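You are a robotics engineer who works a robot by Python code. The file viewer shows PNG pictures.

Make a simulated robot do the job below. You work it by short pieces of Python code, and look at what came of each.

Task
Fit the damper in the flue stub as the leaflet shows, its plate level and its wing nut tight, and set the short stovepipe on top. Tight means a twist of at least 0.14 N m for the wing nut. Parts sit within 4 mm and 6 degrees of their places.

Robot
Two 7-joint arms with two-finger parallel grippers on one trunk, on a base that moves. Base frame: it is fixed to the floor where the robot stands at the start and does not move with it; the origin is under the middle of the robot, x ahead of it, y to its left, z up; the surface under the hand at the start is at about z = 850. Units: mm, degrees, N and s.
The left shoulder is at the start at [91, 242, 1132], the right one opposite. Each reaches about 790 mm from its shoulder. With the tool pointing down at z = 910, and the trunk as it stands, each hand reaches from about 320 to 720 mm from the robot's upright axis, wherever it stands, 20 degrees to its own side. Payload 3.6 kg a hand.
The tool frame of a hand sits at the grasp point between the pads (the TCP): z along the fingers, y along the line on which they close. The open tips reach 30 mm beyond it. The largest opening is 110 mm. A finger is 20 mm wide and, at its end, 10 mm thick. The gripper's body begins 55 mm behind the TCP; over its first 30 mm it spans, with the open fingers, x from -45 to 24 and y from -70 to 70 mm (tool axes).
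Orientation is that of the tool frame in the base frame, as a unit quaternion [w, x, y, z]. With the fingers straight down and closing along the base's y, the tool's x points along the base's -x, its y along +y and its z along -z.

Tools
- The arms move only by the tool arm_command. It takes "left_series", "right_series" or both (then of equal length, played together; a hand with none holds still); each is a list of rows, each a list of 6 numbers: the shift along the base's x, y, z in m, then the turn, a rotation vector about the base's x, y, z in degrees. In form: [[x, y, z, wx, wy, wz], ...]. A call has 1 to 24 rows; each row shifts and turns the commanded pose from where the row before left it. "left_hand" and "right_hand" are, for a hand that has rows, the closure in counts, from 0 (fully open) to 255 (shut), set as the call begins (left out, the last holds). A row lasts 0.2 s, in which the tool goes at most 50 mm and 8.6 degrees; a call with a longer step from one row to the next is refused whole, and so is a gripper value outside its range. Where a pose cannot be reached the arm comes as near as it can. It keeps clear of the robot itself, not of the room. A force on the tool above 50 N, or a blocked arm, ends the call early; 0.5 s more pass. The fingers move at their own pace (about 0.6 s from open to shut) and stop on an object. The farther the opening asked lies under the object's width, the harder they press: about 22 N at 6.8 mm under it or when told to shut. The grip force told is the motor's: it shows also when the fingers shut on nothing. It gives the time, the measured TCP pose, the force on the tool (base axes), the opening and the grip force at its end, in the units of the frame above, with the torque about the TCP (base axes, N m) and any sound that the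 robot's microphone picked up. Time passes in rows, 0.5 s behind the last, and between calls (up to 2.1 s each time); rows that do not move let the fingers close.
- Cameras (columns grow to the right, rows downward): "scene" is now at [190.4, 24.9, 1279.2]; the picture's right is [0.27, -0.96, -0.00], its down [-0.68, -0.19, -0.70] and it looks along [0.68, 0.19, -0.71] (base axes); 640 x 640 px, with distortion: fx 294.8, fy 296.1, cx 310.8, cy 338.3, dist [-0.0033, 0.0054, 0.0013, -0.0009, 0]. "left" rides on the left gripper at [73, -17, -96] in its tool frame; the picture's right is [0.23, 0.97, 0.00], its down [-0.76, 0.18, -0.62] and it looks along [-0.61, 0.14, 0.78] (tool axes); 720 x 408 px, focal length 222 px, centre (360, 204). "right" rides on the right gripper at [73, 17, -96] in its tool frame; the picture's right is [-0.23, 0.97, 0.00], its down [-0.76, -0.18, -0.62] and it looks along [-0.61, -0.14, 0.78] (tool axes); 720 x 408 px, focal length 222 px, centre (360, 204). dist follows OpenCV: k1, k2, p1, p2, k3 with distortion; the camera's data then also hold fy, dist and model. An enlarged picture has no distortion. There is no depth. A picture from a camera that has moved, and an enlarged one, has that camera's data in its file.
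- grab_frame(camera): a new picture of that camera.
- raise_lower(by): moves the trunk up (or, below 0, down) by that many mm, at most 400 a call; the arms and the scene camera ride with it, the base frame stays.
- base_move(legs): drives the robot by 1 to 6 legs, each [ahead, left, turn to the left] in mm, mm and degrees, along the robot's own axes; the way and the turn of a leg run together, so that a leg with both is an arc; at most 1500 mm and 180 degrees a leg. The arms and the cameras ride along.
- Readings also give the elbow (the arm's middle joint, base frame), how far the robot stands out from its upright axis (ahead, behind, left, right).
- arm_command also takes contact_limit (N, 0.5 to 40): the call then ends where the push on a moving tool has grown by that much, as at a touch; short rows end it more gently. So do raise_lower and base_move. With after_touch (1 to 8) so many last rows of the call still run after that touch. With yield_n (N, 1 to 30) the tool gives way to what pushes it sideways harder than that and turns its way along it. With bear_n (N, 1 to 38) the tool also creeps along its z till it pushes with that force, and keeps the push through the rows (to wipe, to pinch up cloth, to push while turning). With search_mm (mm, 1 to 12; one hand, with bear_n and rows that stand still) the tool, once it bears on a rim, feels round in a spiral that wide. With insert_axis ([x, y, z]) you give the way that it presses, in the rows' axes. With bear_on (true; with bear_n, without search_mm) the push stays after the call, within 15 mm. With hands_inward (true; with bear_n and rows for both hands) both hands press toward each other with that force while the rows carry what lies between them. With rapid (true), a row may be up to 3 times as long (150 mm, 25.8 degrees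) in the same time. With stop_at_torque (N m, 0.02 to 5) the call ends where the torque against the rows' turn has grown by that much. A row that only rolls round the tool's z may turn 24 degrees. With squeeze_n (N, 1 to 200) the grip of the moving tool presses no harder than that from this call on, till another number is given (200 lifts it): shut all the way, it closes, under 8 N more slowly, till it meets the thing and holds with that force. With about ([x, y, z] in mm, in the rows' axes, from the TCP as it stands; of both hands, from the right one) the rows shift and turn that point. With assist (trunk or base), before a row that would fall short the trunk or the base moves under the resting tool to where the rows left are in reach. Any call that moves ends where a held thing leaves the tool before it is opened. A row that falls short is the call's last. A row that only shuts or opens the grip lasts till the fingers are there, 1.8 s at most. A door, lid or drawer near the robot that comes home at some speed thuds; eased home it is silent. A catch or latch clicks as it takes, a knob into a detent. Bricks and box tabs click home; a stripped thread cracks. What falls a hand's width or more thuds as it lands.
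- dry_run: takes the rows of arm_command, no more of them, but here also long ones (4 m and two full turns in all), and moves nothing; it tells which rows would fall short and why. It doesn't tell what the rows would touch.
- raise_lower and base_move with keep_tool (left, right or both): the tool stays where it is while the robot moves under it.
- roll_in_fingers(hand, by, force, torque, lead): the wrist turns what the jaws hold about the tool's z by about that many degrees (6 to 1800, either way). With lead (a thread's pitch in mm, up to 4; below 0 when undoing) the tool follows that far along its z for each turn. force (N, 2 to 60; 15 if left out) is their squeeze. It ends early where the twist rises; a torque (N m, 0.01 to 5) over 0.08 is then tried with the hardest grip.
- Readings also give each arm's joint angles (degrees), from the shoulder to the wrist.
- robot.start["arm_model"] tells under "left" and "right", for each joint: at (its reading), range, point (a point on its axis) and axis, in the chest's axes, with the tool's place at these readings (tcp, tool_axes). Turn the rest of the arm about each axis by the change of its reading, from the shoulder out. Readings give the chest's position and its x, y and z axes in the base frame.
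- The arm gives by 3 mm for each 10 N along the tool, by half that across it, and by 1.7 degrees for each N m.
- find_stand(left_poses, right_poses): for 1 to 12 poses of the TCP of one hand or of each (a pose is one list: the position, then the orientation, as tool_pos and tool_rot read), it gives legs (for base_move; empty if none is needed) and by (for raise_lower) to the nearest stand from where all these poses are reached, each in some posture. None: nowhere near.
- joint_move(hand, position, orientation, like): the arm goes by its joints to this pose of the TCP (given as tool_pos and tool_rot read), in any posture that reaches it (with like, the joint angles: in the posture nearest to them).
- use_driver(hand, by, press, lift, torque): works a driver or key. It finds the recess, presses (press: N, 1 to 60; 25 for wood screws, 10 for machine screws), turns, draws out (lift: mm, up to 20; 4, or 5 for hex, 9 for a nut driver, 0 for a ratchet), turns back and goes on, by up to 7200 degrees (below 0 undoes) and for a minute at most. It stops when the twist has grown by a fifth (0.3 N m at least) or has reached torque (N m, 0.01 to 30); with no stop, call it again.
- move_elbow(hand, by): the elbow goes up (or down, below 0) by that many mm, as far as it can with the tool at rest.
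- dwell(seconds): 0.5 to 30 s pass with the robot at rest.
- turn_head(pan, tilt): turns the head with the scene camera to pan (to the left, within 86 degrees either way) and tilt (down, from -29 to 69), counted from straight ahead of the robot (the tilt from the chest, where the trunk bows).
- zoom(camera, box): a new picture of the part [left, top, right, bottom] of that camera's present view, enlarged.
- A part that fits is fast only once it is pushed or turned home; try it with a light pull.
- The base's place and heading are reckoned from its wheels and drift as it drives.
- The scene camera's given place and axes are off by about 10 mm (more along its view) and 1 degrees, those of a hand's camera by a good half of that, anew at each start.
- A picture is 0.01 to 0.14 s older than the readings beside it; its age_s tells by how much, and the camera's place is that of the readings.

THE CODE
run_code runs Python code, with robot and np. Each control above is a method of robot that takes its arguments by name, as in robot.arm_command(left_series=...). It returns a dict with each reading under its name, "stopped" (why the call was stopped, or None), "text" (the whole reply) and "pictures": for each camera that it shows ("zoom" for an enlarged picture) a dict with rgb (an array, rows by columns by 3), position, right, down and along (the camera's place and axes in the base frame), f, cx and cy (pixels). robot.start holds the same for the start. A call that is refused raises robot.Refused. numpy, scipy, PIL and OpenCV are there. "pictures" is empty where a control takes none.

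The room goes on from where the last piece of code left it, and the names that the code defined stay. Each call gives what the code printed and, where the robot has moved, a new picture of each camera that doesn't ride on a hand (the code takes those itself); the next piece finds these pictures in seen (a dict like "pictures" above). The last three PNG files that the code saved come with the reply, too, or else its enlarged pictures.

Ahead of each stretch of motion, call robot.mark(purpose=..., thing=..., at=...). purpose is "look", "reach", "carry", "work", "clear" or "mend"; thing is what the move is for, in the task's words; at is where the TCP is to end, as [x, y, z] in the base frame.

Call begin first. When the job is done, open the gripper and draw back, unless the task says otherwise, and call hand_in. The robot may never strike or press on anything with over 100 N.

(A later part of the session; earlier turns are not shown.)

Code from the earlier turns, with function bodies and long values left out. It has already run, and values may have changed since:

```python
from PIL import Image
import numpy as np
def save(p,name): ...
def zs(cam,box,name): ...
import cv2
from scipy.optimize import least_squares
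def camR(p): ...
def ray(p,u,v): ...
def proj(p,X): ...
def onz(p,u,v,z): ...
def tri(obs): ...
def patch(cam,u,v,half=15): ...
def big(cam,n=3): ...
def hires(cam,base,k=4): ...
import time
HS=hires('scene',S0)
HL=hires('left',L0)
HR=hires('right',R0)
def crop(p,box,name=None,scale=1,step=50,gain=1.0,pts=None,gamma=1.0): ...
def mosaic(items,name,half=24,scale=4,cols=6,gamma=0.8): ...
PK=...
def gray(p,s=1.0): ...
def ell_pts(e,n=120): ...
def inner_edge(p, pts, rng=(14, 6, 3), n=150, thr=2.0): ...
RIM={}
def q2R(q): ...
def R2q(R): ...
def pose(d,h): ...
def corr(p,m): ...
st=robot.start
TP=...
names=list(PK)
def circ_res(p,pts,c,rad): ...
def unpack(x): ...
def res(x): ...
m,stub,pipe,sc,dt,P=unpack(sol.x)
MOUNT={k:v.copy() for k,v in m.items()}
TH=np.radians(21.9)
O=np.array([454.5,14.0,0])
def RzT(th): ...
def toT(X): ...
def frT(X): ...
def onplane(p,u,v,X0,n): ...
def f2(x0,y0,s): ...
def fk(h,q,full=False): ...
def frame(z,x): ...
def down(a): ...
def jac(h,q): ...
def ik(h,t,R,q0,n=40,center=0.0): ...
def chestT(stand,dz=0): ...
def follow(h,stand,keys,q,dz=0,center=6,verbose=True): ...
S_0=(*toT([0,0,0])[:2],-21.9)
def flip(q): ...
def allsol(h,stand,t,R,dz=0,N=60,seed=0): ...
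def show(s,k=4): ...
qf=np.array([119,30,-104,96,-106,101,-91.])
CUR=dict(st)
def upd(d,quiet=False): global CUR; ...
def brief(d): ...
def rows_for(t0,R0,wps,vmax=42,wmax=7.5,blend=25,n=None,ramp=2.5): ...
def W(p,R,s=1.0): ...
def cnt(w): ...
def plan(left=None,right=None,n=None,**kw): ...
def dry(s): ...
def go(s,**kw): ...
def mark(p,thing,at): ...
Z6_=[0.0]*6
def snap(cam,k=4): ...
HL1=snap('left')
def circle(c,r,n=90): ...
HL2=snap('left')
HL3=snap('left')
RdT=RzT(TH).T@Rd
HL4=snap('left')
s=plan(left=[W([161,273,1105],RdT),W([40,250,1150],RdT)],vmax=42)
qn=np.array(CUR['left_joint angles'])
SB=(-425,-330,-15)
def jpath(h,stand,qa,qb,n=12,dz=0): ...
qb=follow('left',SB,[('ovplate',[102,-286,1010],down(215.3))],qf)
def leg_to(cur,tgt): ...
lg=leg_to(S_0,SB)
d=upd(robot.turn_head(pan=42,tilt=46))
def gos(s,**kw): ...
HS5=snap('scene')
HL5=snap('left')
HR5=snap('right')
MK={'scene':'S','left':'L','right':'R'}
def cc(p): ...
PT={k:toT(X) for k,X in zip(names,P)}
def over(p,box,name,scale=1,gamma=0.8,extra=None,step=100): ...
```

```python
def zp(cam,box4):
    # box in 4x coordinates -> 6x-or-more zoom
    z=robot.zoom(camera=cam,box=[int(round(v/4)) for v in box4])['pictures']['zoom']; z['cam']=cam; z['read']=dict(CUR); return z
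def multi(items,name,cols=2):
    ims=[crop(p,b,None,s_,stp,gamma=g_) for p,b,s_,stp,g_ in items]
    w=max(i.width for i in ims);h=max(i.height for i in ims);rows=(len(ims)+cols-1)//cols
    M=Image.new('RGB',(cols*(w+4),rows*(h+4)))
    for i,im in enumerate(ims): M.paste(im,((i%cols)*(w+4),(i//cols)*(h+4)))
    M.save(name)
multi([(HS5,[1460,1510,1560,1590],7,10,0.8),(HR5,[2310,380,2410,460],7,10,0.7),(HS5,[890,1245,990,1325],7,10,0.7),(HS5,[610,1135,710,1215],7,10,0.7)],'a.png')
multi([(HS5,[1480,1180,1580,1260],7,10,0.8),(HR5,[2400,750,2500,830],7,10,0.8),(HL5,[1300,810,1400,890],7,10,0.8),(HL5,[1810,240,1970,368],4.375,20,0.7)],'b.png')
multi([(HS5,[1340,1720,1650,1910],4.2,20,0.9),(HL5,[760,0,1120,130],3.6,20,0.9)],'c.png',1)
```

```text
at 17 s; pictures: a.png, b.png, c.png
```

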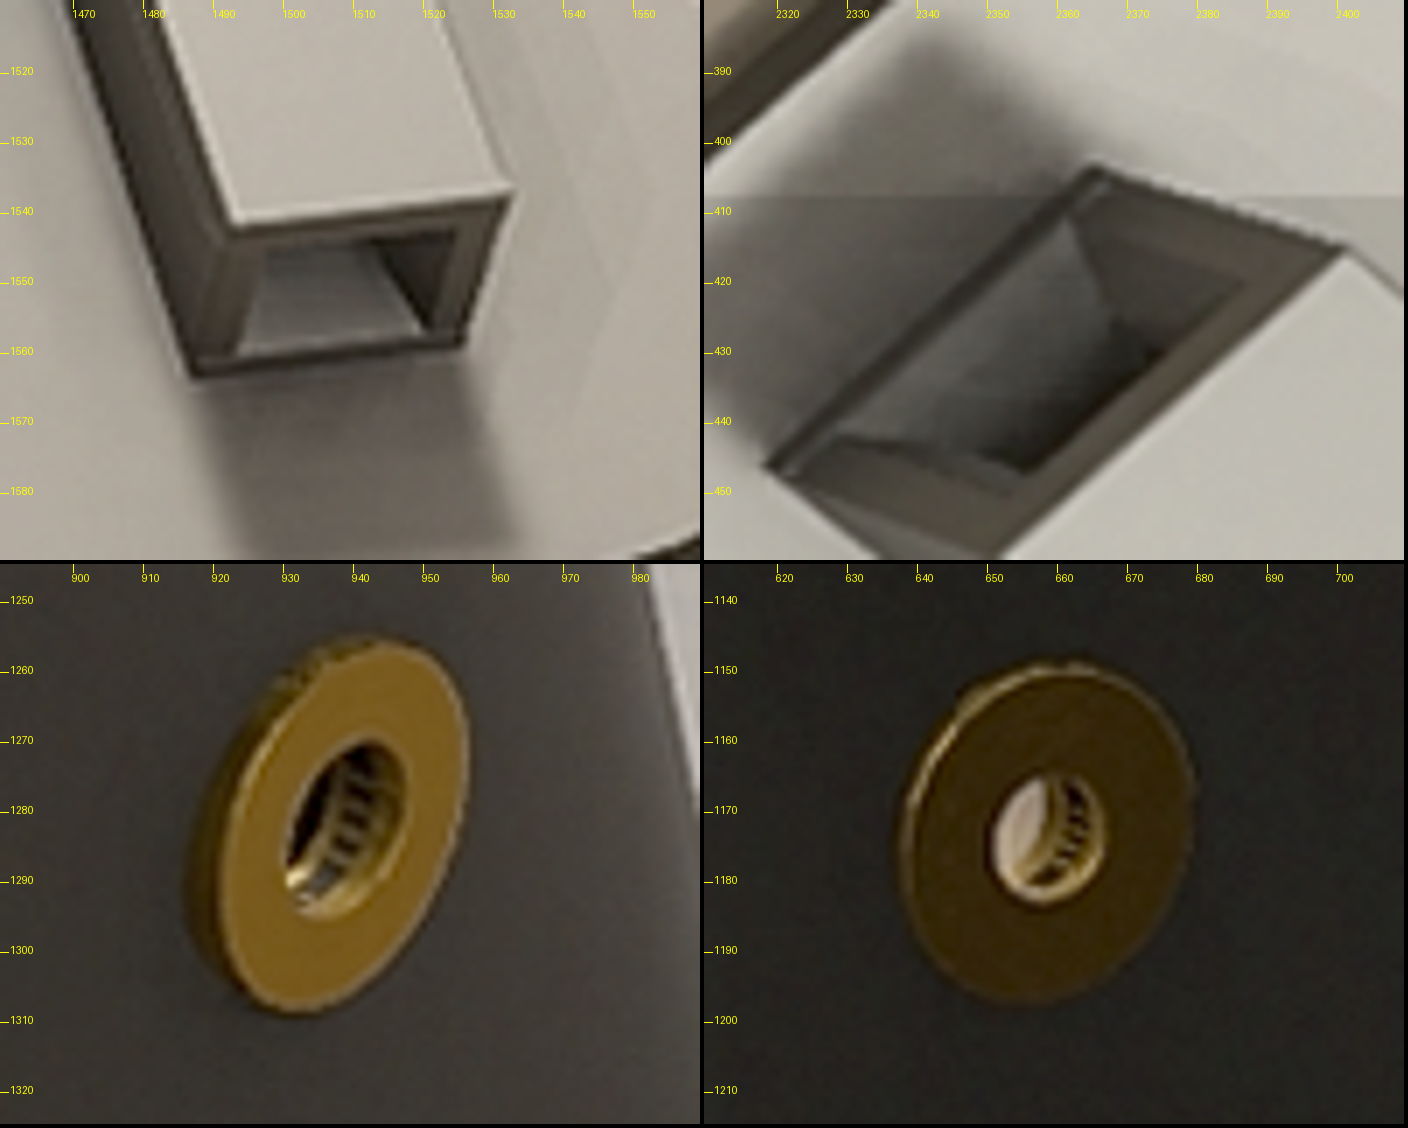

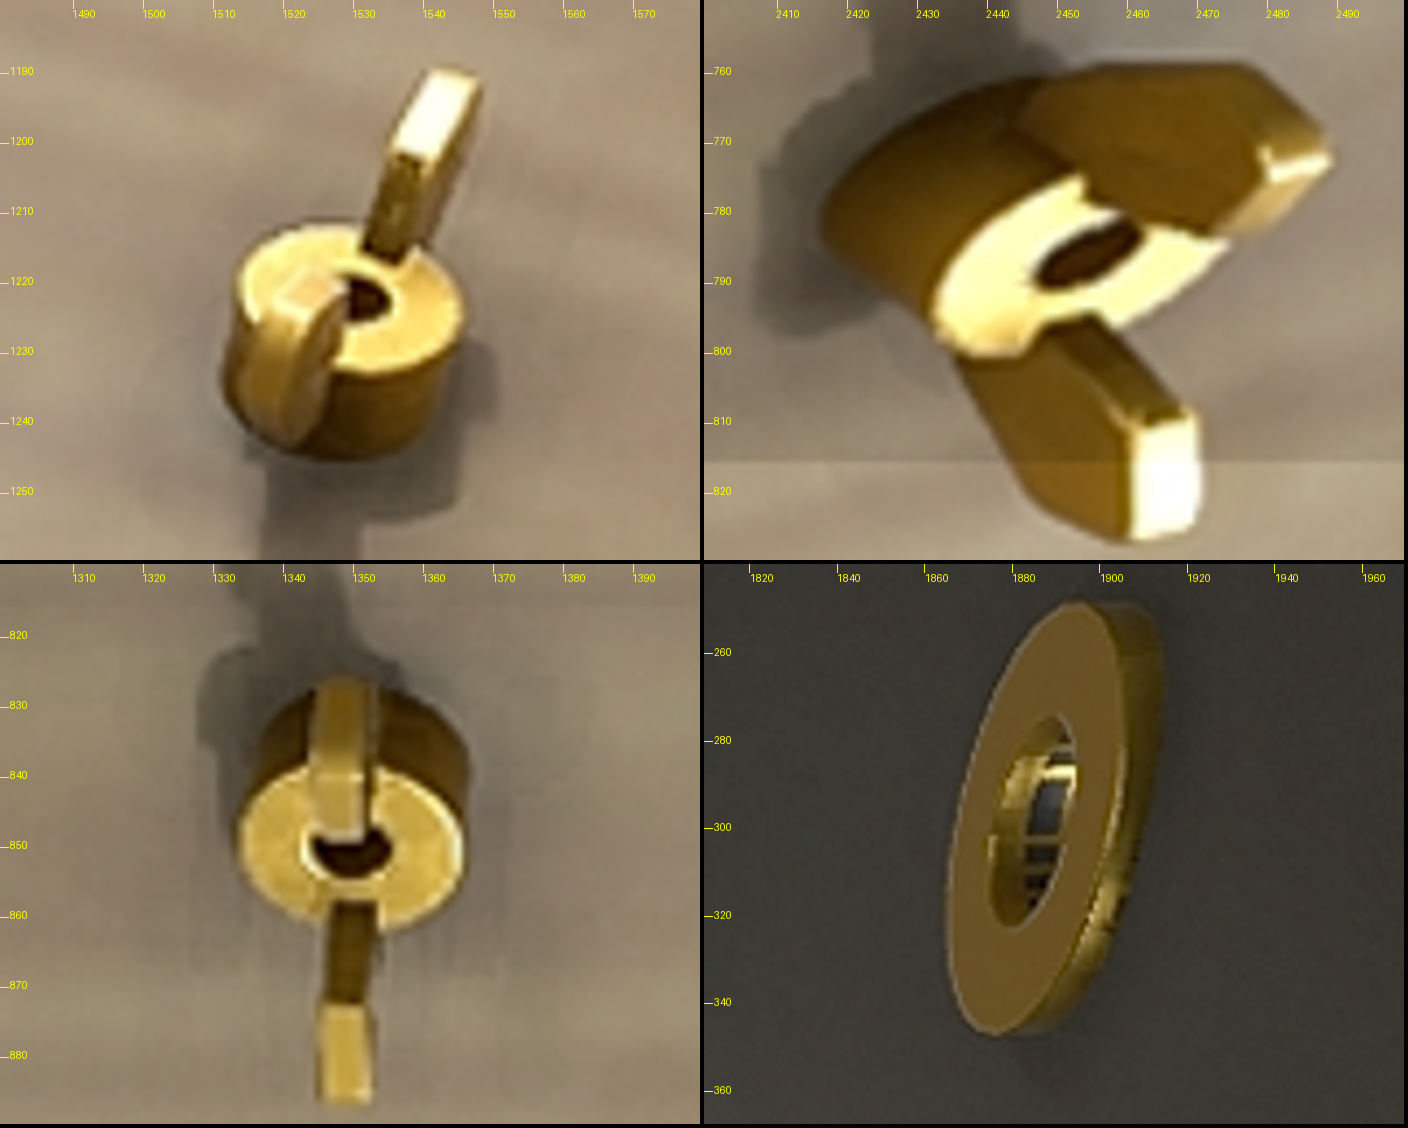

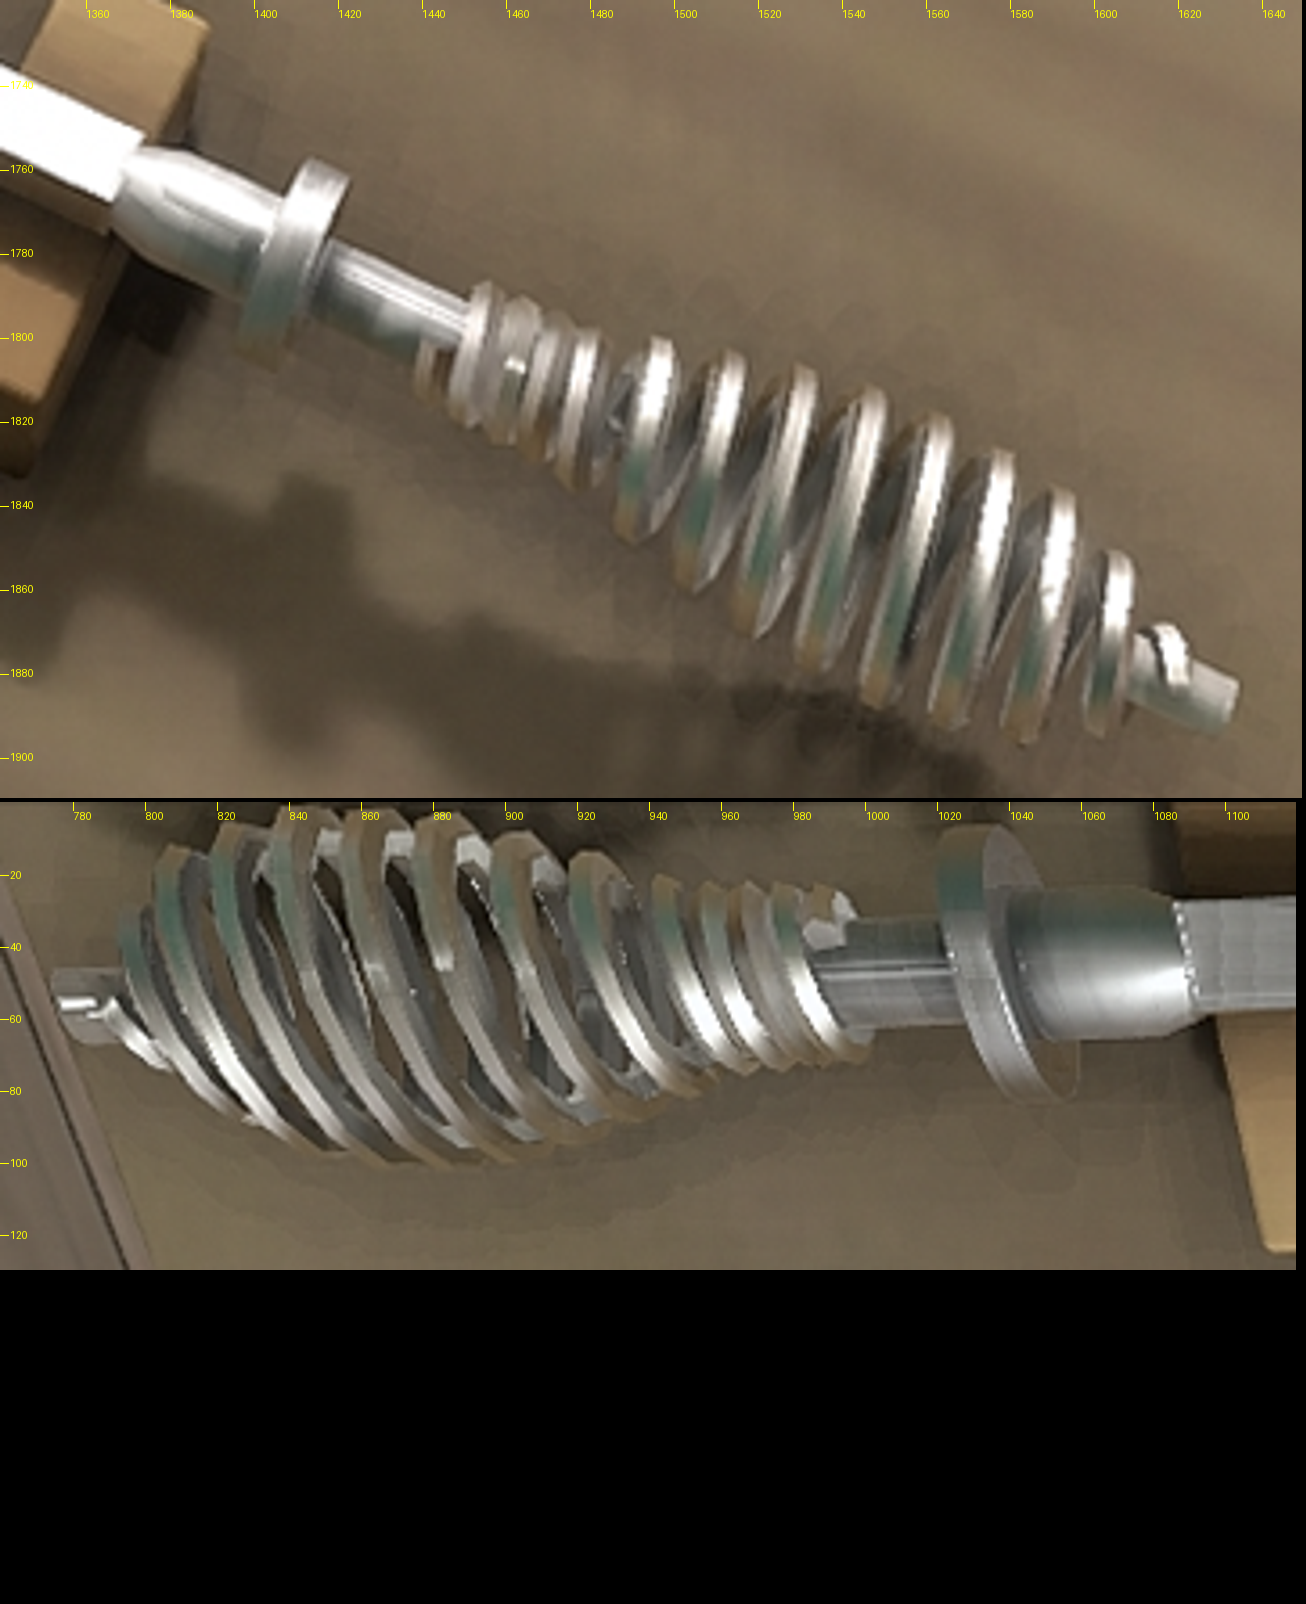

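```python
from scipy import ndimage as ndi
HS['cam']='scene';HL['cam']='left';HR['cam']='right'
for p in (HS,HL,HR): p['read']=dict(st)
def blob(p,u,v,h=26,frac=0.82):
    g=gray({'rgb':p['rgb'][int(v)-h:int(v)+h+1,int(u)-h:int(u)+h+1]},0.6)
    bg=np.median(g); m=g<bg*frac; lab,n=ndi.label(m)
    best=min(range(1,n+1),key=lambda i:np.hypot(*(np.array(ndi.center_of_mass(lab==i))-h))+ (100 if (lab==i).sum()<20 else 0))
    pts=np.argwhere(lab==best)[:,::-1].astype(np.int32); M=cv2.moments(cv2.convexHull(pts))
    return (int(u)-h+M['m10']/M['m00'],int(v)-h+M['m01']/M['m00'])
def pj(p,XT): return proj(cc(p),frT(XT))
VIEWS={'S0':(HS,'A'),'L0':(HL,'A'),'R0':(HR,'A'),'L1':(HL1,'A'),'L2':(HL2,'A'),'L3':(HL3,'A'),'L4':(HL4,'A'),'S5':(HS5,'B'),'L5':(HL5,'B'),'R5':(HR5,'B')}
OBS={}
for k in PK:
    for c,uv in PK[k].items(): OBS[(c+'0',k)]=uv
for vn in ('S5','L5','R5'):
    for k in ('h1','h2','h3','h4'):
        uv=pj(VIEWS[vn][0],PT[k])[0]; OBS[(vn,k)]=blob(VIEWS[vn][0],*uv)
PT['hend']=np.array([-58.8,-402.5,872.2])
cand=[('L1','bRin'),('L1','FR'),('L1','FL'),('L2','bRin'),('L2','FR'),('L2','FL'),('L2','tip'),('L3','bRin'),('L3','bLout'),('L3','FR'),('L3','FL'),('L3','tip'),('L4','BL'),('L4','BR'),('L4','lfBL'),('L4','arrow5'),('L0','bLout'),('R0','bLin'),('R0','BR'),('S0','FL'),('S5','FL'),('S5','FR'),('S5','BR'),('S5','tip'),('S5','arrow5'),('L5','BR'),('L5','tip'),('L5','bLin'),('L5','x'),('L5','arrow5'),('L5','lfBL'),('R5','hend'),('L5','hend'),('S5','hend'),('S0','hend')]
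GUESS={c:tuple(np.round(pj(VIEWS[c[0]][0],PT[c[1]])[0])) for c in cand}
mosaic([(a+b,VIEWS[a][0],*GUESS[(a,b)]) for a,b in cand[:18]],'a.png',half=36,scale=4,cols=5,gamma=0.7)
mosaic([(a+b,VIEWS[a][0],*GUESS[(a,b)]) for a,b in cand[18:]],'b.png',half=24,scale=6,cols=5,gamma=0.7)
mosaic([(a+b,VIEWS[a][0],*OBS[(a,b)]) for a,b in OBS if a[1]=='5'],'c.png',half=24,scale=4,cols=6)
```

```text
at 17 s; pictures: a.png, b.png, c.png
```

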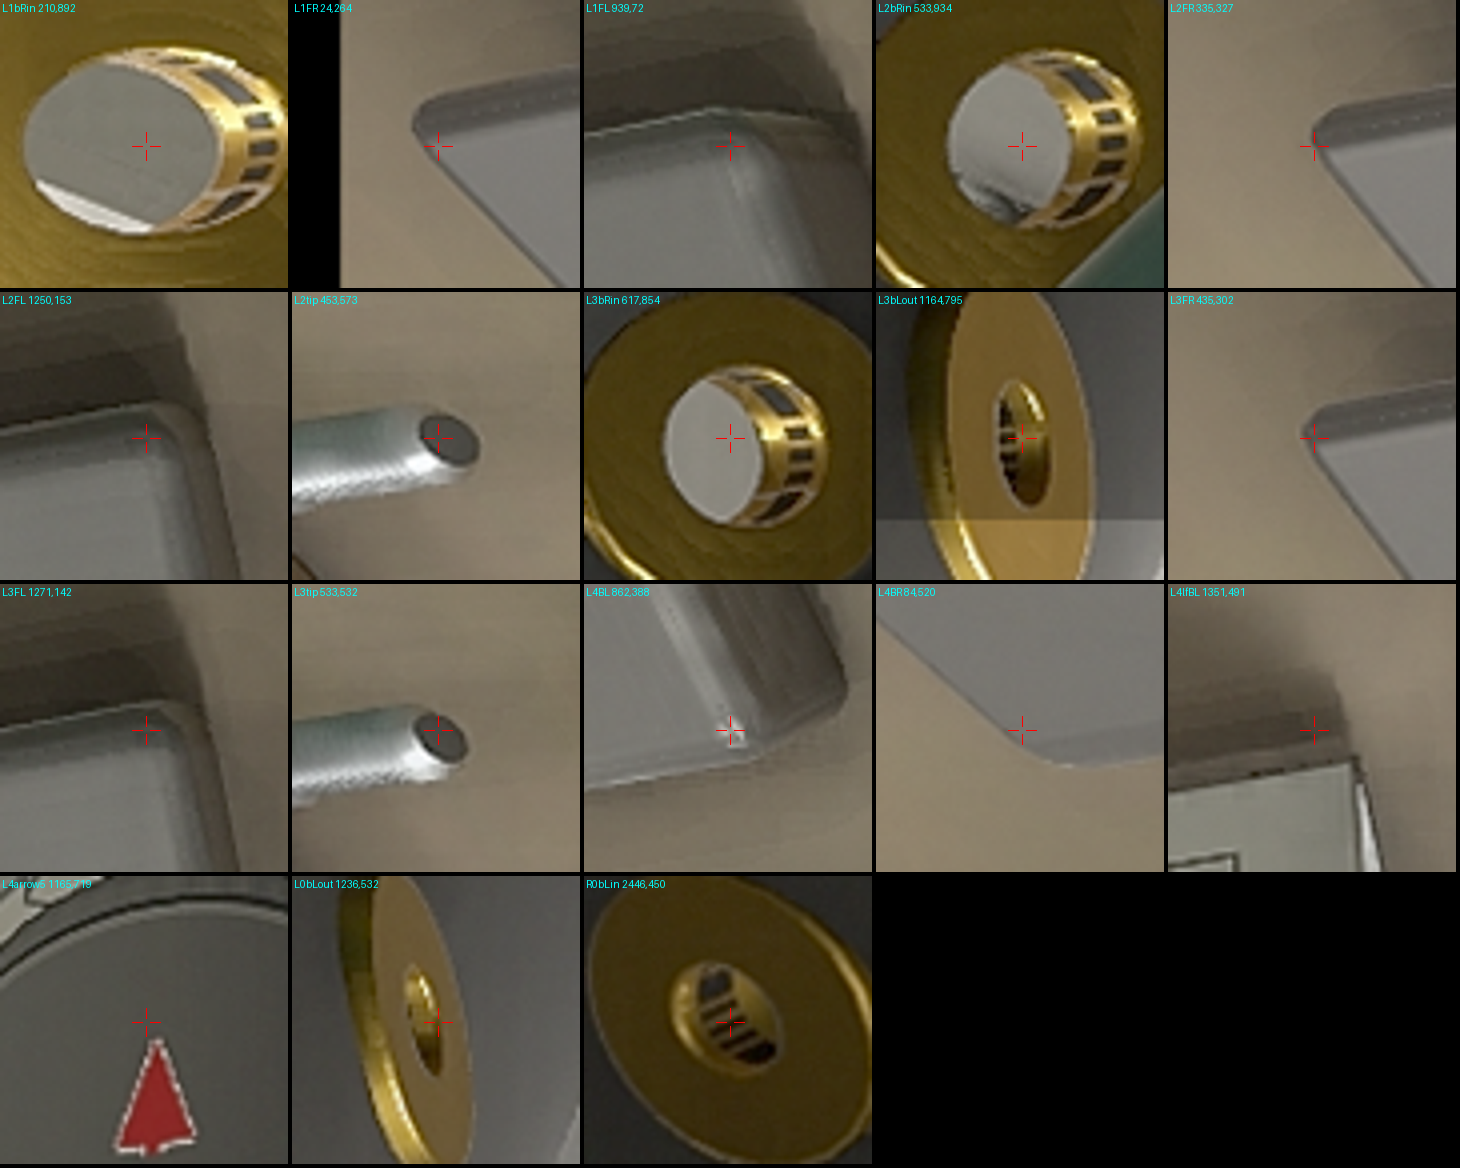

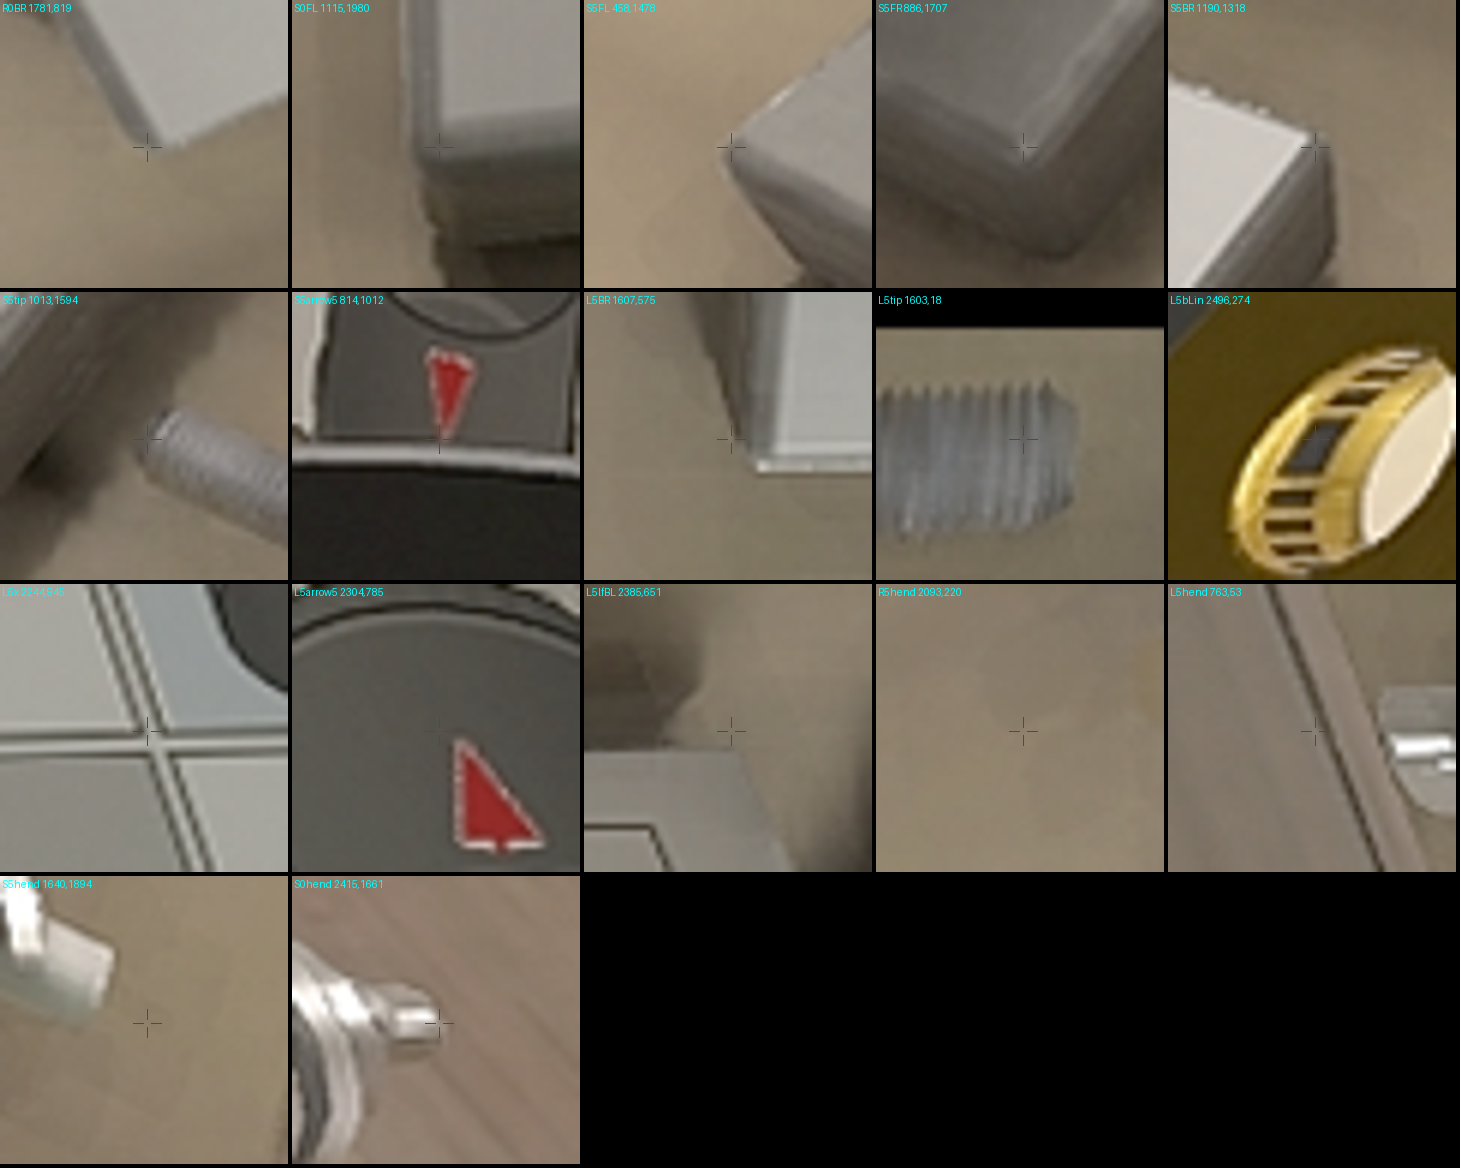

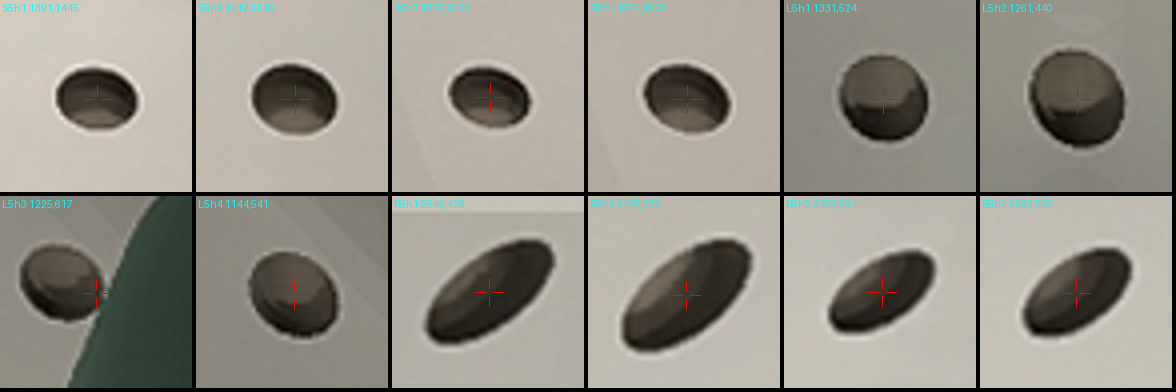

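```python
for k in list(OBS):
    if k[1] in ('FR','BL'): del OBS[k]
OBS.update({('L1','bRin'):(212.5,890.5),('L2','bRin'):(538.75,932),('L2','tip'):(455.75,573.5),('L3','bRin'):(620.9,856),('L3','bLout'):(1164,796.6),('L3','tip'):(533.75,534),
('L4','lfBL'):(1360.75,499.25),('L4','arrow5'):(1167.75,723.25),('L0','bLout'):(1232.5,531.6),('R0','bLin'):(2445.1,449.4),
('S5','tip'):(1014.3,1593.5),('S5','arrow5'):(815.2,1011.8),('L5','tip'):(1611.2,20.3),('L5','bLin'):(2501.7,277.8),('L5','x'):(2245.7,947.3),('L5','arrow5'):(2307.7,786.3),('L5','lfBL'):(2385.7,654.2),
('L5','hend'):(775.7,56.2),('S5','hend'):(1632.8,1888.2),('S0','hend'):(2413.5,1660.7),('L5','h3'):(1216.5,614.5),
('S5','bRout'):(938.8,1282.4),('S5','bLin'):(658.8,1173.6),('L5','bRout'):(1884.6,298.2),
('S5','nut'):(1529.6,1222.2),('R5','nut'):(2454.5,786.1),('L5','nut'):(1349.6,849.9),('S0','nut'):(1722.6,1184.9),
('S5','wo'):(1544.2,1189.8),('R5','wo'):(2465.1,826.4),('L5','wo'):(1348.9,886.5),('S0','wo'):(1719.1,1153.1),
('S5','wi'):(1538.5,1201.2),('R5','wi'):(2465.4,809.5),('L5','wi'):(1349.1,872.4),('S0','wi'):(1723.1,1164.5),
('S5','nTL'):(1492.4,1541.6),('S5','nTR'):(1532.9,1536.8),('S5','nBL'):(1486.6,1563.6),('S5','nBR'):(1526.1,1558.9),
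('R5','nBL'):(2364.9,402.9),('R5','nBR'):(2317.5,446.1),('R5','nTL'):(2401.5,414.8),('R0','nBL'):(1411.8,876.4),('R0','nTL'):(1409.9,896.8),('R0','nTR'):(1400.7,917.6),
('R0','fBL'):(1573.3,921.4),('R0','fTL'):(1576.8,941.4),('S0','fBL'):(1823.2,1365.2),('S0','fTL'):(1834.9,1343.2)})
CIRC={v+'0':RIM['stub'][v][::3].astype(float) for v in 'SLR'}
def rimpts(p,c=(0,0,1027.2),r=75,rng=(14,6,3),sub=3):
    X=frT(circle(c,r,60)); k=cc(p); X=X[((X-k['position'])@k['along'])>20]
    return inner_edge(p,proj(k,X),rng)[::sub].astype(float)
for vn in ('S5','L5','L3','L2'):
    try: CIRC[vn]=rimpts(VIEWS[vn][0]); print(vn,len(CIRC[vn]))
    except Exception as e: print(vn,e)
for k in set(k for _,k in OBS):
    if k not in PT: PT[k]=toT(tri([(cc(VIEWS[v][0]),*OBS[(v,kk)]) for v,kk in OBS if kk==k])[0])
STN={'A':np.array([454.5,14,21.9]),'B':np.array([454.5,14,21.9])}
VERR={}
BUSH=('bRin','bRout','bLin','bLout')
SCR={'L':{k:TP[k]['L'] for k in TP},'R':{k:TP[k]['R'] for k in TP}}
scx=sc.copy()
def camT(p,stn,m,e):
    # camera in T frame
    R=camR(p); U,_,Vt=np.linalg.svd(R); R=U@Vt
    pos=np.array(p['position'],float)+R.T@m[:3]+e[:3]
    R2=cv2.Rodrigues(np.radians(m[3:6]))[0]@R@cv2.Rodrigues(np.radians(e[3:6]))[0].T
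    Q=RzT(np.radians(stn[2])); R2=R2@Q
    return dict(position=(pos-[stn[0],stn[1],0])@Q,right=R2[0],down=R2[1],along=R2[2],f=p['f'],cx=p['cx'],cy=p['cy'])
NOM={}
for h,p in (('left',HL),('right',HR)):
    s_=-1 if h=='left' else 1
    al=np.array([-0.6057,-s_*0.142,0.7826]);al/=np.linalg.norm(al); rt=np.array([-s_*0.228,0.9737,0]);rt-=al*(rt@al);rt/=np.linalg.norm(rt)
    NOM[h]=dict(position=np.array([73.,17*s_,-96]),right=rt,down=np.cross(al,rt),along=al,f=p['f'],cx=p['cx'],cy=p['cy'])
STUB=[1027.2,75.0]
def BA(verbose=True):
    global MOUNT,STUB,scx
    vs=list(VIEWS); sts=list(STN); pn=sorted(set(k for _,k in OBS if k not in BUSH))
    x0=np.r_[MOUNT['S'],MOUNT['L'],MOUNT['R'],STUB,PT['bRin'][2],[PT[b][1] for b in BUSH],scx,np.concatenate([STN[s_] for s_ in sts]),np.concatenate([VERR.get(v,np.zeros(6)) for v in vs]),np.concatenate([PT[k] for k in pn])]
    byv={v:[(k,OBS[(vv,k)]) for vv,k in OBS if vv==v] for v in vs}
    def un(x):
        m={'S':x[:6],'L':x[6:12],'R':x[12:18]}; i=30; sn={s_:x[i+3*j:i+3*j+3] for j,s_ in enumerate(sts)}; i+=3*len(sts)
        ve={v:x[i+6*j:i+6*j+6] for j,v in enumerate(vs)}; i+=6*len(vs)
        pt={k:x[i+3*j:i+3*j+3] for j,k in enumerate(pn)}
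        for j,b in enumerate(BUSH): pt[b]=np.array([0,x[21+j],x[20]])
        return m,sn,ve,pt
    def f(x,lab=False):
        m,sn,ve,pt=un(x); out=[];L=[]
        for v in vs:
            p,s_=VIEWS[v]; c=camT(p,sn[s_],m[MK[p['cam']]],ve[v])
            if byv[v]:
                r_=proj(c,[pt[k] for k,_ in byv[v]])-np.array([uv for _,uv in byv[v]]); out.append(r_.ravel()/1.0)
                if lab: L+=[(v,k,np.round(e,1)) for (k,_),e in zip(byv[v],r_) if np.abs(e).max()>1.5]
            if v in CIRC:
                r_=circ_res(c,CIRC[v],[0,0,x[18]],x[19]); out.append(r_/0.3)
                if lab: L.append((v,'circ',np.round(np.abs(r_).mean(),2)))
            out.append(ve[v][:3]/0.9); out.append(ve[v][3:]/0.15)
        s5=x[25:30]; scr={'s1':[s5[0],s5[1],s5[3]],'s2':[s5[0],s5[2],s5[4]],'s3':[s5[0],-s5[2],s5[4]],'s4':[s5[0],-s5[1],s5[3]]}
        for h,c in (('left','L'),('right','R')):
            out.append((proj(corr(NOM[h],m[c]),[scr[k] for k in SCR[c]])-np.array(list(SCR[c].values()))).ravel()/3)
        out.append(m['S'][:3]/12);out.append(m['S'][3:]/0.8)
        for c in 'LR': out.append(m[c][:3]/4);out.append(m[c][3:]/0.6)
        z=np.array([pt[k][2] for k in ('h1','h2','h3','h4')]); out.append((z-z.mean())/0.2)
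        out.append([(x[21]+x[23])/0.1,(x[22]+x[24])/0.1])
        return L if lab else np.concatenate(out)
    so=least_squares(f,x0,loss='soft_l1',x_scale='jac',max_nfev=40); x=so.x
    m,sn,ve,pt=un(x); MOUNT={k:v.copy() for k,v in m.items()}; STN.update(sn); VERR.update(ve); PT.update(pt); STUB=list(x[18:20]); scx=x[25:30]
    if verbose:
        print('rms',np.sqrt((so.fun**2).mean()),MOUNT,STN,STUB,scx,sep='\n'); print(f(x,True))
        for v in vs: print(v,VERR[v])
        for k in pn+list(BUSH): print(k,PT[k])
t=time.time(); BA(); print(time.time()-t)
```

```text
S5 50
L5 31
L3 20
L2 22
rms
0.6214783249123988
{'S': array([ 17.83,  -5.6 , -19.63,   0.12,   0.07,   0.32]), 'L': array([-1.06, -0.51,  5.95,  0.29,  0.21,  0.48]), 'R': array([-5.56,  3.72,  0.08,  0.25,  0.14,  0.77])}
{'A': array([457.93,  12.16,  21.87]), 'B': array([457.78,  16.24,  21.92])}
[np.float64(1025.674334712348), np.float64(75.55624225686972)]
[ 25.58  45.36  24.87 -64.96 -64.98]
[('S0', 'circ', np.float64(0.05)), ('L0', 'circ', np.float64(0.04)), ('R0', 'circ', np.float64(0.05)), ('L2', 'circ', np.float64(0.06)), ('L3', 'bRin', array([-2.1,  0.3])), ('L3', 'bLout', array([ 0.2, -1.7])), ('L3', 'circ', np.float64(0.45)), ('S5', 'circ', np.float64(0.06)), ('L5', 'circ', np.float64(0.05))]
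S0 [-0.21 -0.43 -0.22  0.   -0.02 -0.01]
L0 [-0.26  0.24  1.07  0.03 -0.    0.01]
R0 [-0.03  0.38 -1.57  0.05  0.    0.04]
L1 [ 0.19  0.15  0.02  0.01 -0.02  0.04]
L2 [-0.49 -0.06  1.32  0.04  0.04  0.01]
L3 [ 1.25 -0.36 -1.67 -0.04 -0.03 -0.2 ]
L4 [-0.01  0.05 -0.22 -0.01  0.02  0.03]
S5 [-0.01  0.43  0.29 -0.02  0.01  0.02]
L5 [-0.1  -0.26  0.44  0.01 -0.05  0.03]
R5 [ 0.11 -0.14 -0.12 -0.06  0.   -0.04]
arrow5 [209.64 189.61 912.67]
fBL [ 140.14 -253.15  852.71]
fTL [ 138.71 -252.22  870.36]
h1 [ 100.81 -246.58  852.97]
h2 [  64.81 -271.95  852.98]
h3 [ 142.49 -305.5   852.98]
h4 [ 106.37 -330.99  852.99]
hend [ -59.75 -401.3   872.3 ]
lfBL [175.55 247.69 855.52]
nBL [  57.56 -310.28  853.18]
nBR [  67.65 -325.07  853.43]
nTL [  57.38 -310.37  870.05]
nTR [  68.67 -324.96  868.86]
nut [ 286.43 -255.43  858.81]
tip [ -59.81 -141.47  870.37]
wi [ 295.21 -256.15  867.77]
wo [ 304.29 -256.66  870.01]
x [246.61 140.34 974.87]
bRin [  0.   -74.53 971.46]
bRout [  0.   -79.52 971.46]
bLin [  0.    74.54 971.46]
bLout [  0.    79.51 971.46]
9.223376512527466
at 17 s; pictures: none, as the robot has not moved
```

```python
def setstand(s_):
    global O,TH,STAND
    STAND=s_; O=np.array([STN[s_][0],STN[s_][1],0]); TH=np.radians(STN[s_][2])
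setstand('B')
def standT(): 
    x,y,h=CUR['robot x, y, heading']; return (*toT([x,y,0])[:2],h-np.degrees(TH))
print(standT())
pc=np.mean([PT[k] for k in ('h1','h2','h3','h4')],0); print(pc)
qb=follow('left',standT(),[('ovplate',[pc[0],pc[1],965],down(215.2))],qf)
tgt=frT([pc[0],pc[1],965]); Rt=RzT(TH)@down(215.2)
mark('reach','damper plate',tgt)
d=upd(robot.joint_move(hand='left',position=[float(v) for v in tgt],orientation=R2q(Rt),like=[float(v) for v in qb]))
HL6=snap('left'); over(HL6,[0,0,2880,1300],'a.png',0.5)
```

```text
(np.float64(-434.00796403143687), np.float64(-342.68043442807027), np.float64(-14.923176717417988))
[ 103.62 -288.75  852.98]
ovplate    [ 116   41 -105  103 -111   99 -100] err 0/0 elbow [   3.  -19. 1190.] reach 418
t 23.0 stop None
 l T[ 102.6 -288.   964.9] z[ 0. -0. -1.] x[-0.82 -0.58 -0.  ] F[-0.8 -0.4 -0.2] M[ 0.05 -0.02  0.  ] w45.4 g0.0 q[ 117   41 -106  104 -110   98 -100]
 r T[-116.9 -605.8 1121.4] z[ 0.  0. -1.] x[-0.97  0.26  0.  ] F[ 0.6 -0.   0.3] M[-0.04 -0.01  0.  ] w109.9 g0.1 q[ 130   46  -85  122 -103  125 -144]
at 23 s; pictures: scene, a.png
```

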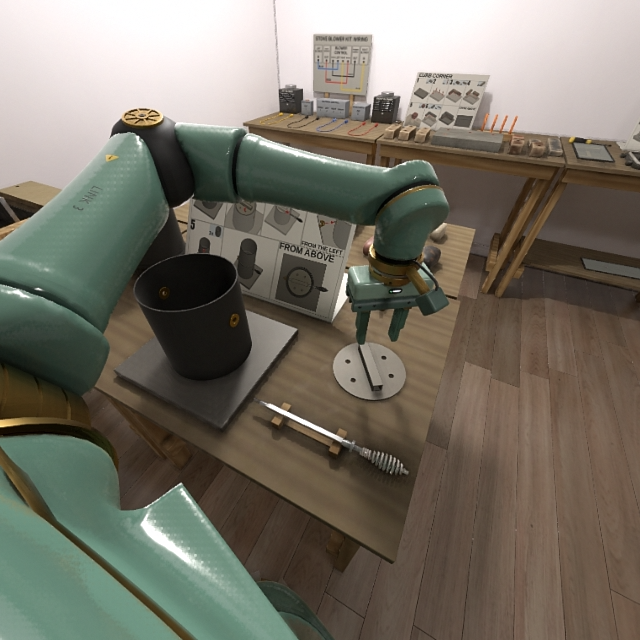

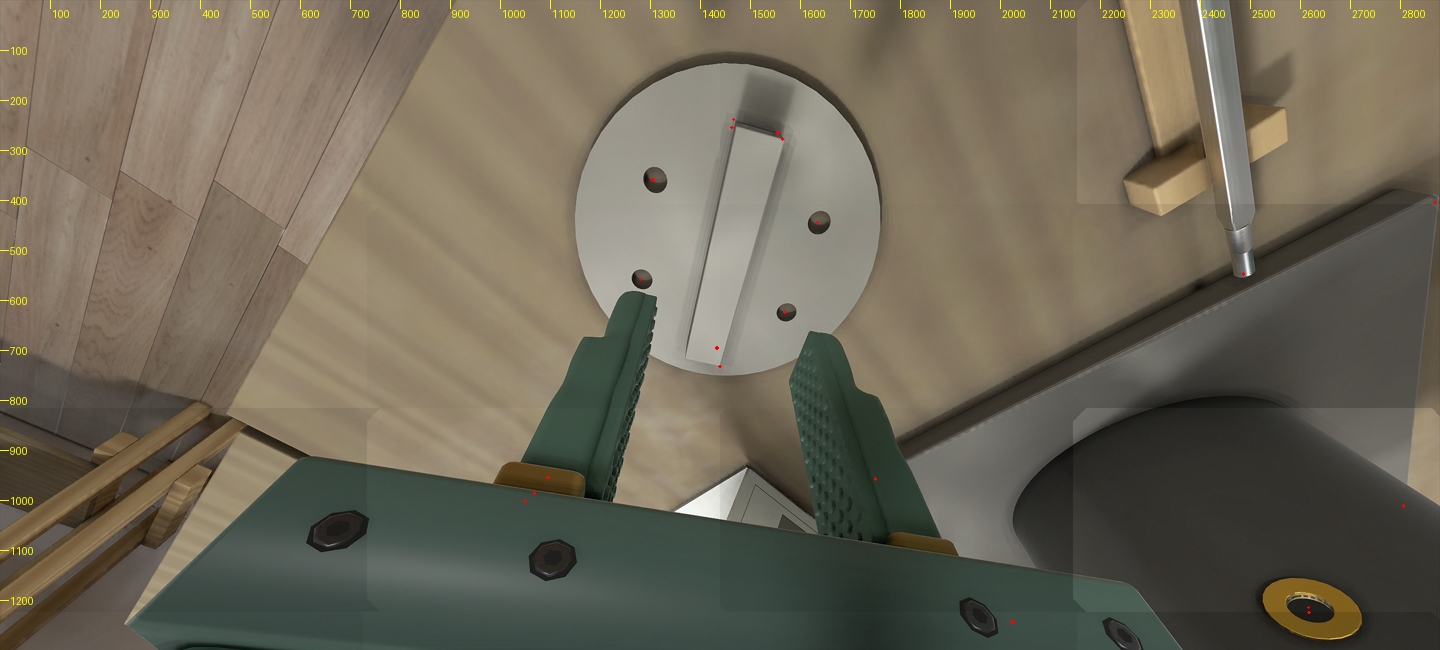

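```python
VIEWS['L6']=(HL6,'B')
for k,uv in {'h1':(1573,624),'h2':(1638,444),'h3':(1284,557),'h4':(1311,360)}.items(): OBS[('L6',k)]=blob(HL6,*uv,h=40 if k!='h3' else 23,frac=0.8)
mosaic([(k,HL6,*OBS[('L6',k)]) for k in ('h1','h2','h3','h4')]+[('b',HL6,2620,1215),('fTL',HL6,1440,732),('fTR',HL6,1372,716),('nTL',HL6,1565,277),('nTR',HL6,1467,252)],'a.png',half=60,scale=2.5 if False else 3,cols=4)
```

```text
at 23 s; pictures: a.png
```

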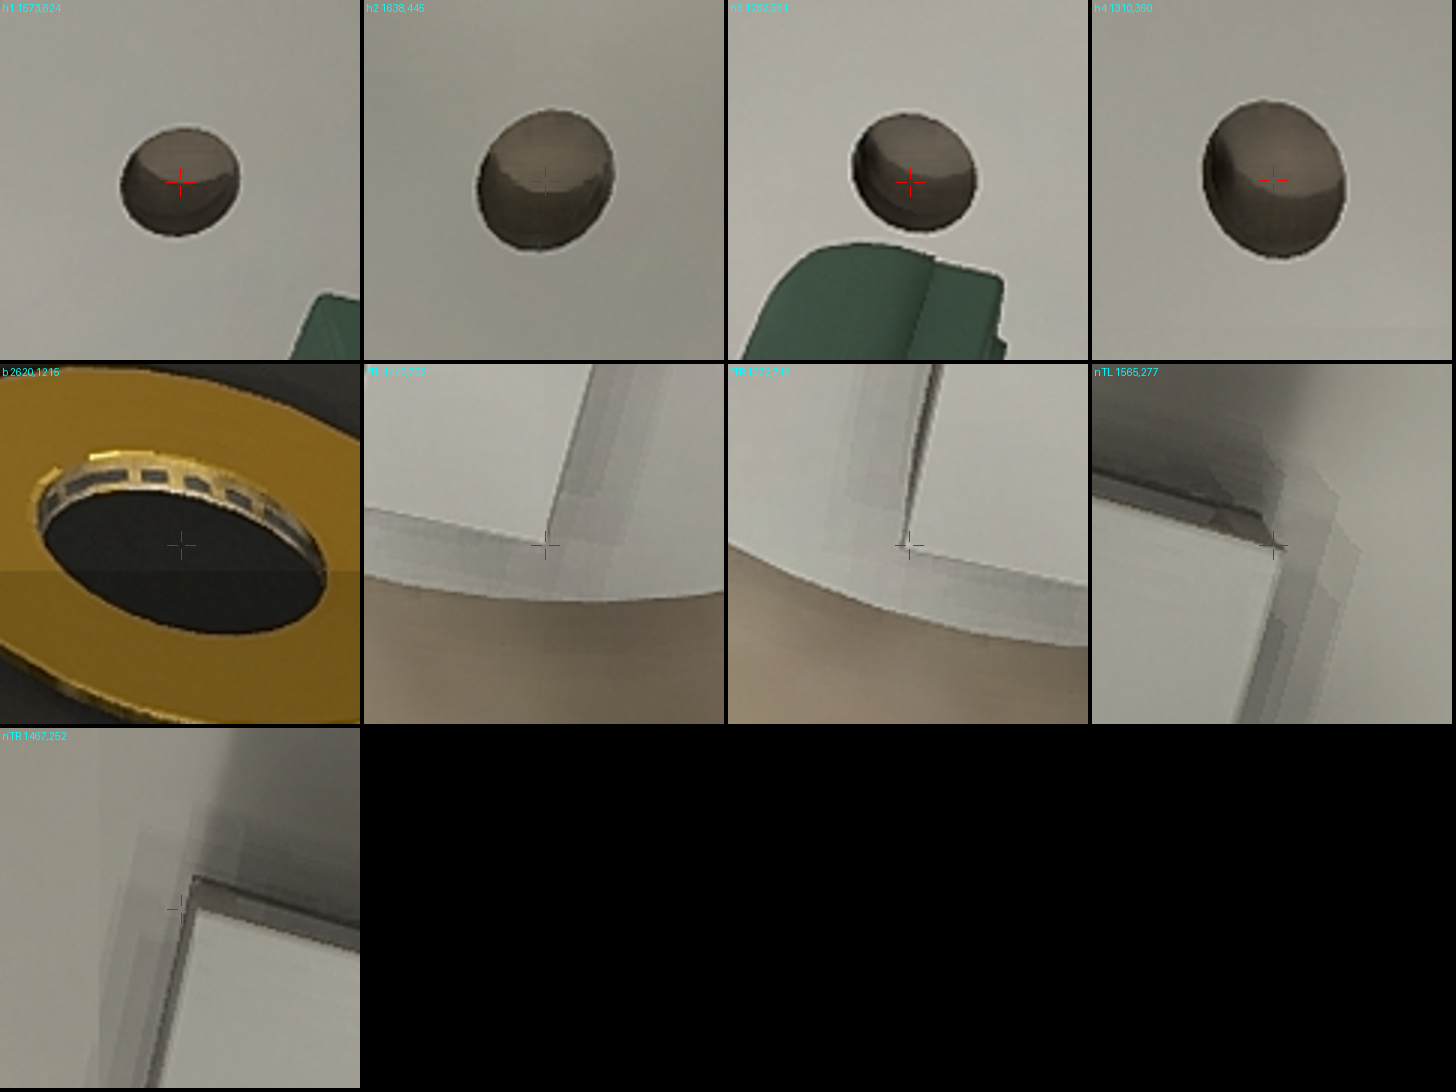

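```python
h3=OBS[('L6','h3')]; OBS[('L6','h3')]=(h3[0]+1.5,h3[1]-3)
OBS.update({('L6','bRout'):(2620.5,1214),('L6','fTL'):(1440.3,731.7),('L6','nTL'):(1567.5,278.3),('L6','nTR'):(1472.3,251.7),('L6','nBR'):(1471.3,241)})
for k in [('R0','nTR'),('R0','nTL')]: OBS.pop(k,None)
CIRC.pop('L3')
BA(); setstand('B')
pc=np.mean([PT[k] for k in ('h1','h2','h3','h4')],0); dd=(PT['h1']-PT['h2']+PT['h3']-PT['h4']); ang=np.degrees(np.arctan2(dd[1],dd[0])); print(pc,ang)
RE=frame([0,1,0],[0,0,1])
s=plan(left=[W([pc[0],pc[1],pc[2]+36],down(180+ang))],right=[W([-66,-510,900],frame([0,1,-0.22],[-0.22,0,1])),W([-59.8,-445,873],RE,0.8)])
print(np.round(toT(np.cumsum(np.array(s['right_series'])[:,:3],0)*1000+pose(CUR,'right')[0]))); dry(s)
```

```text
rms
0.3172001834998763
{'S': array([ 17.51,  -5.37, -19.55,   0.14,   0.04,   0.3 ]), 'L': array([-1.09, -0.76,  5.66,  0.24,  0.22,  0.48]), 'R': array([-5.52,  3.49, -0.24,  0.22,  0.17,  0.77])}
{'A': array([457.57,  12.09,  21.81]), 'B': array([457.35,  15.91,  21.91])}
[np.float64(1025.5453438287684), np.float64(75.48761755709467)]
[ 25.61  45.71  25.06 -64.79 -64.8 ]
[('S0', 'circ', np.float64(0.04)), ('L0', 'circ', np.float64(0.04)), ('R0', 'circ', np.float64(0.04)), ('L2', 'circ', np.float64(0.03)), ('S5', 'circ', np.float64(0.06)), ('L5', 'circ', np.float64(0.04))]
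S0 [-0.11 -0.43 -0.18 -0.01 -0.01 -0.02]
L0 [-0.01  0.29  0.74  0.05 -0.04 -0.02]
R0 [ 0.01  0.38 -1.71  0.05  0.    0.02]
L1 [ 0.22  0.19 -0.01  0.01 -0.01  0.05]
L2 [-0.1  -0.03  0.93 -0.01  0.04 -0.02]
L3 [-0.16 -0.42 -0.27 -0.02  0.03 -0.02]
L4 [ 0.14 -0.01 -0.24 -0.02 -0.    0.02]
S5 [-0.09  0.36  0.24 -0.01  0.01  0.03]
L5 [-0.15 -0.25  0.18  0.01 -0.07  0.02]
R5 [ 0.1  -0.16 -0.21 -0.06  0.01 -0.02]
L6 [ 0.14  0.06  0.06 -0.02 -0.01 -0.03]
arrow5 [209.49 189.53 912.46]
fBL [ 140.09 -253.11  852.54]
fTL [ 139.08 -252.37  869.92]
h1 [ 100.68 -246.42  853.  ]
h2 [  64.67 -271.79  853.02]
h3 [ 142.25 -305.32  853.  ]
h4 [ 106.17 -330.78  853.02]
hend [ -59.8  -400.98  872.5 ]
lfBL [175.33 247.59 855.32]
nBL [  57.44 -310.1   853.23]
nBR [  67.75 -324.59  853.12]
nTL [  57.44 -310.2   869.97]
nTR [  67.68 -324.74  870.3 ]
nut [ 286.14 -255.26  858.73]
tip [ -59.97 -141.46  870.62]
wi [ 294.91 -255.97  867.68]
wo [ 303.99 -256.48  869.92]
x [246.47 140.3  974.59]
bRin [  0.   -74.6  971.33]
bRout [  0.   -79.49 971.33]
bLin [  0.    74.58 971.33]
bLout [  0.    79.5  971.33]
[ 103.44 -288.58  853.01] 35.18171144437181
[[-115. -604. 1118.]
 [-113. -599. 1107.]
 [-109. -592. 1091.]
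 [-105. -585. 1073.]
 [-101. -577. 1056.]
 [ -97. -570. 1038.]
 [ -93. -562. 1020.]
 [ -89. -554. 1003.]
 [ -85. -547.  985.]
 [ -81. -539.  968.]
 [ -77. -532.  950.]
 [ -73. -524.  933.]
 [ -69. -516.  915.]
 [ -66. -503.  901.]
 [ -64. -484.  889.]
 [ -62. -463.  881.]
 [ -60. -450.  875.]
 [ -60. -445.  873.]]
18 rows: every row is in reach
at 23 s; pictures: scene
```

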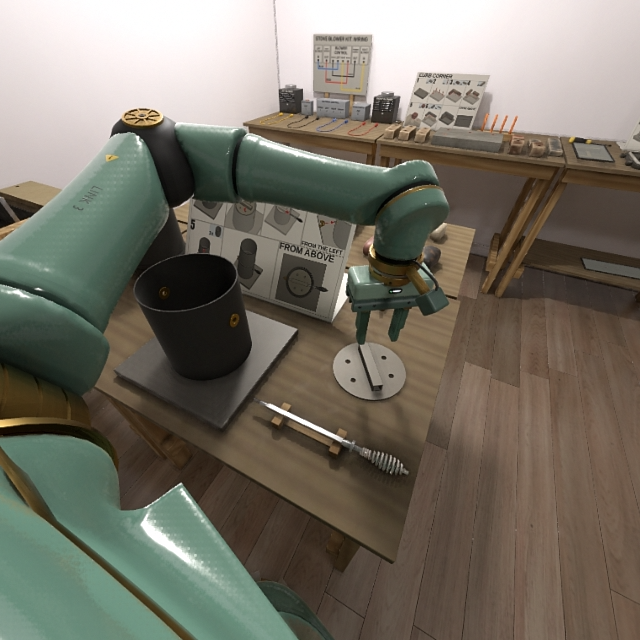

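```python
s=plan(left=[W([pc[0],pc[1],pc[2]+32.5],down(180+ang))],right=[W([-66,-510,900],frame([0,1,-0.22],[-0.22,0,1])),W([-59.8,-445,873],RE,0.8)])
mark('reach','damper plate and spindle',frT([pc[0],pc[1],pc[2]+32.5]))
d=gos(s,left_hand=cnt(38),right_hand=cnt(50))
HL7=snap('left'); HR7=snap('right'); over(HL7,[0,0,2880,1300],'a.png',0.5); over(HR7,[0,0,2880,1300],'b.png',0.5)
```

```text
t 27.1 stop None
 l T[ 103.6 -288.5  885.5] z[ 0. -0. -1.] x[-0.82 -0.58  0.  ] F[ 0.4 -0.3 -0.1] M[-0.03 -0.06  0.  ] w38.3 g0.1 q[ 108   41 -108  103 -115   90  -95]
 r T[ -60.1 -444.5  870.6] z[0. 1. 0.] x[ 0. -0.  1.] F[-0.2 -0.9  0.3] M[0.   0.03 0.03] w50.0 g0.0 q[  49   37  -69   99  -50   57 -115] ["left joints allow a turn about the tool's z of: [80.0, -290.0]", "right joints allow a turn about the tool's z of: [350.0, -60.0]"]
at 27 s; pictures: scene, a.png, b.png
```

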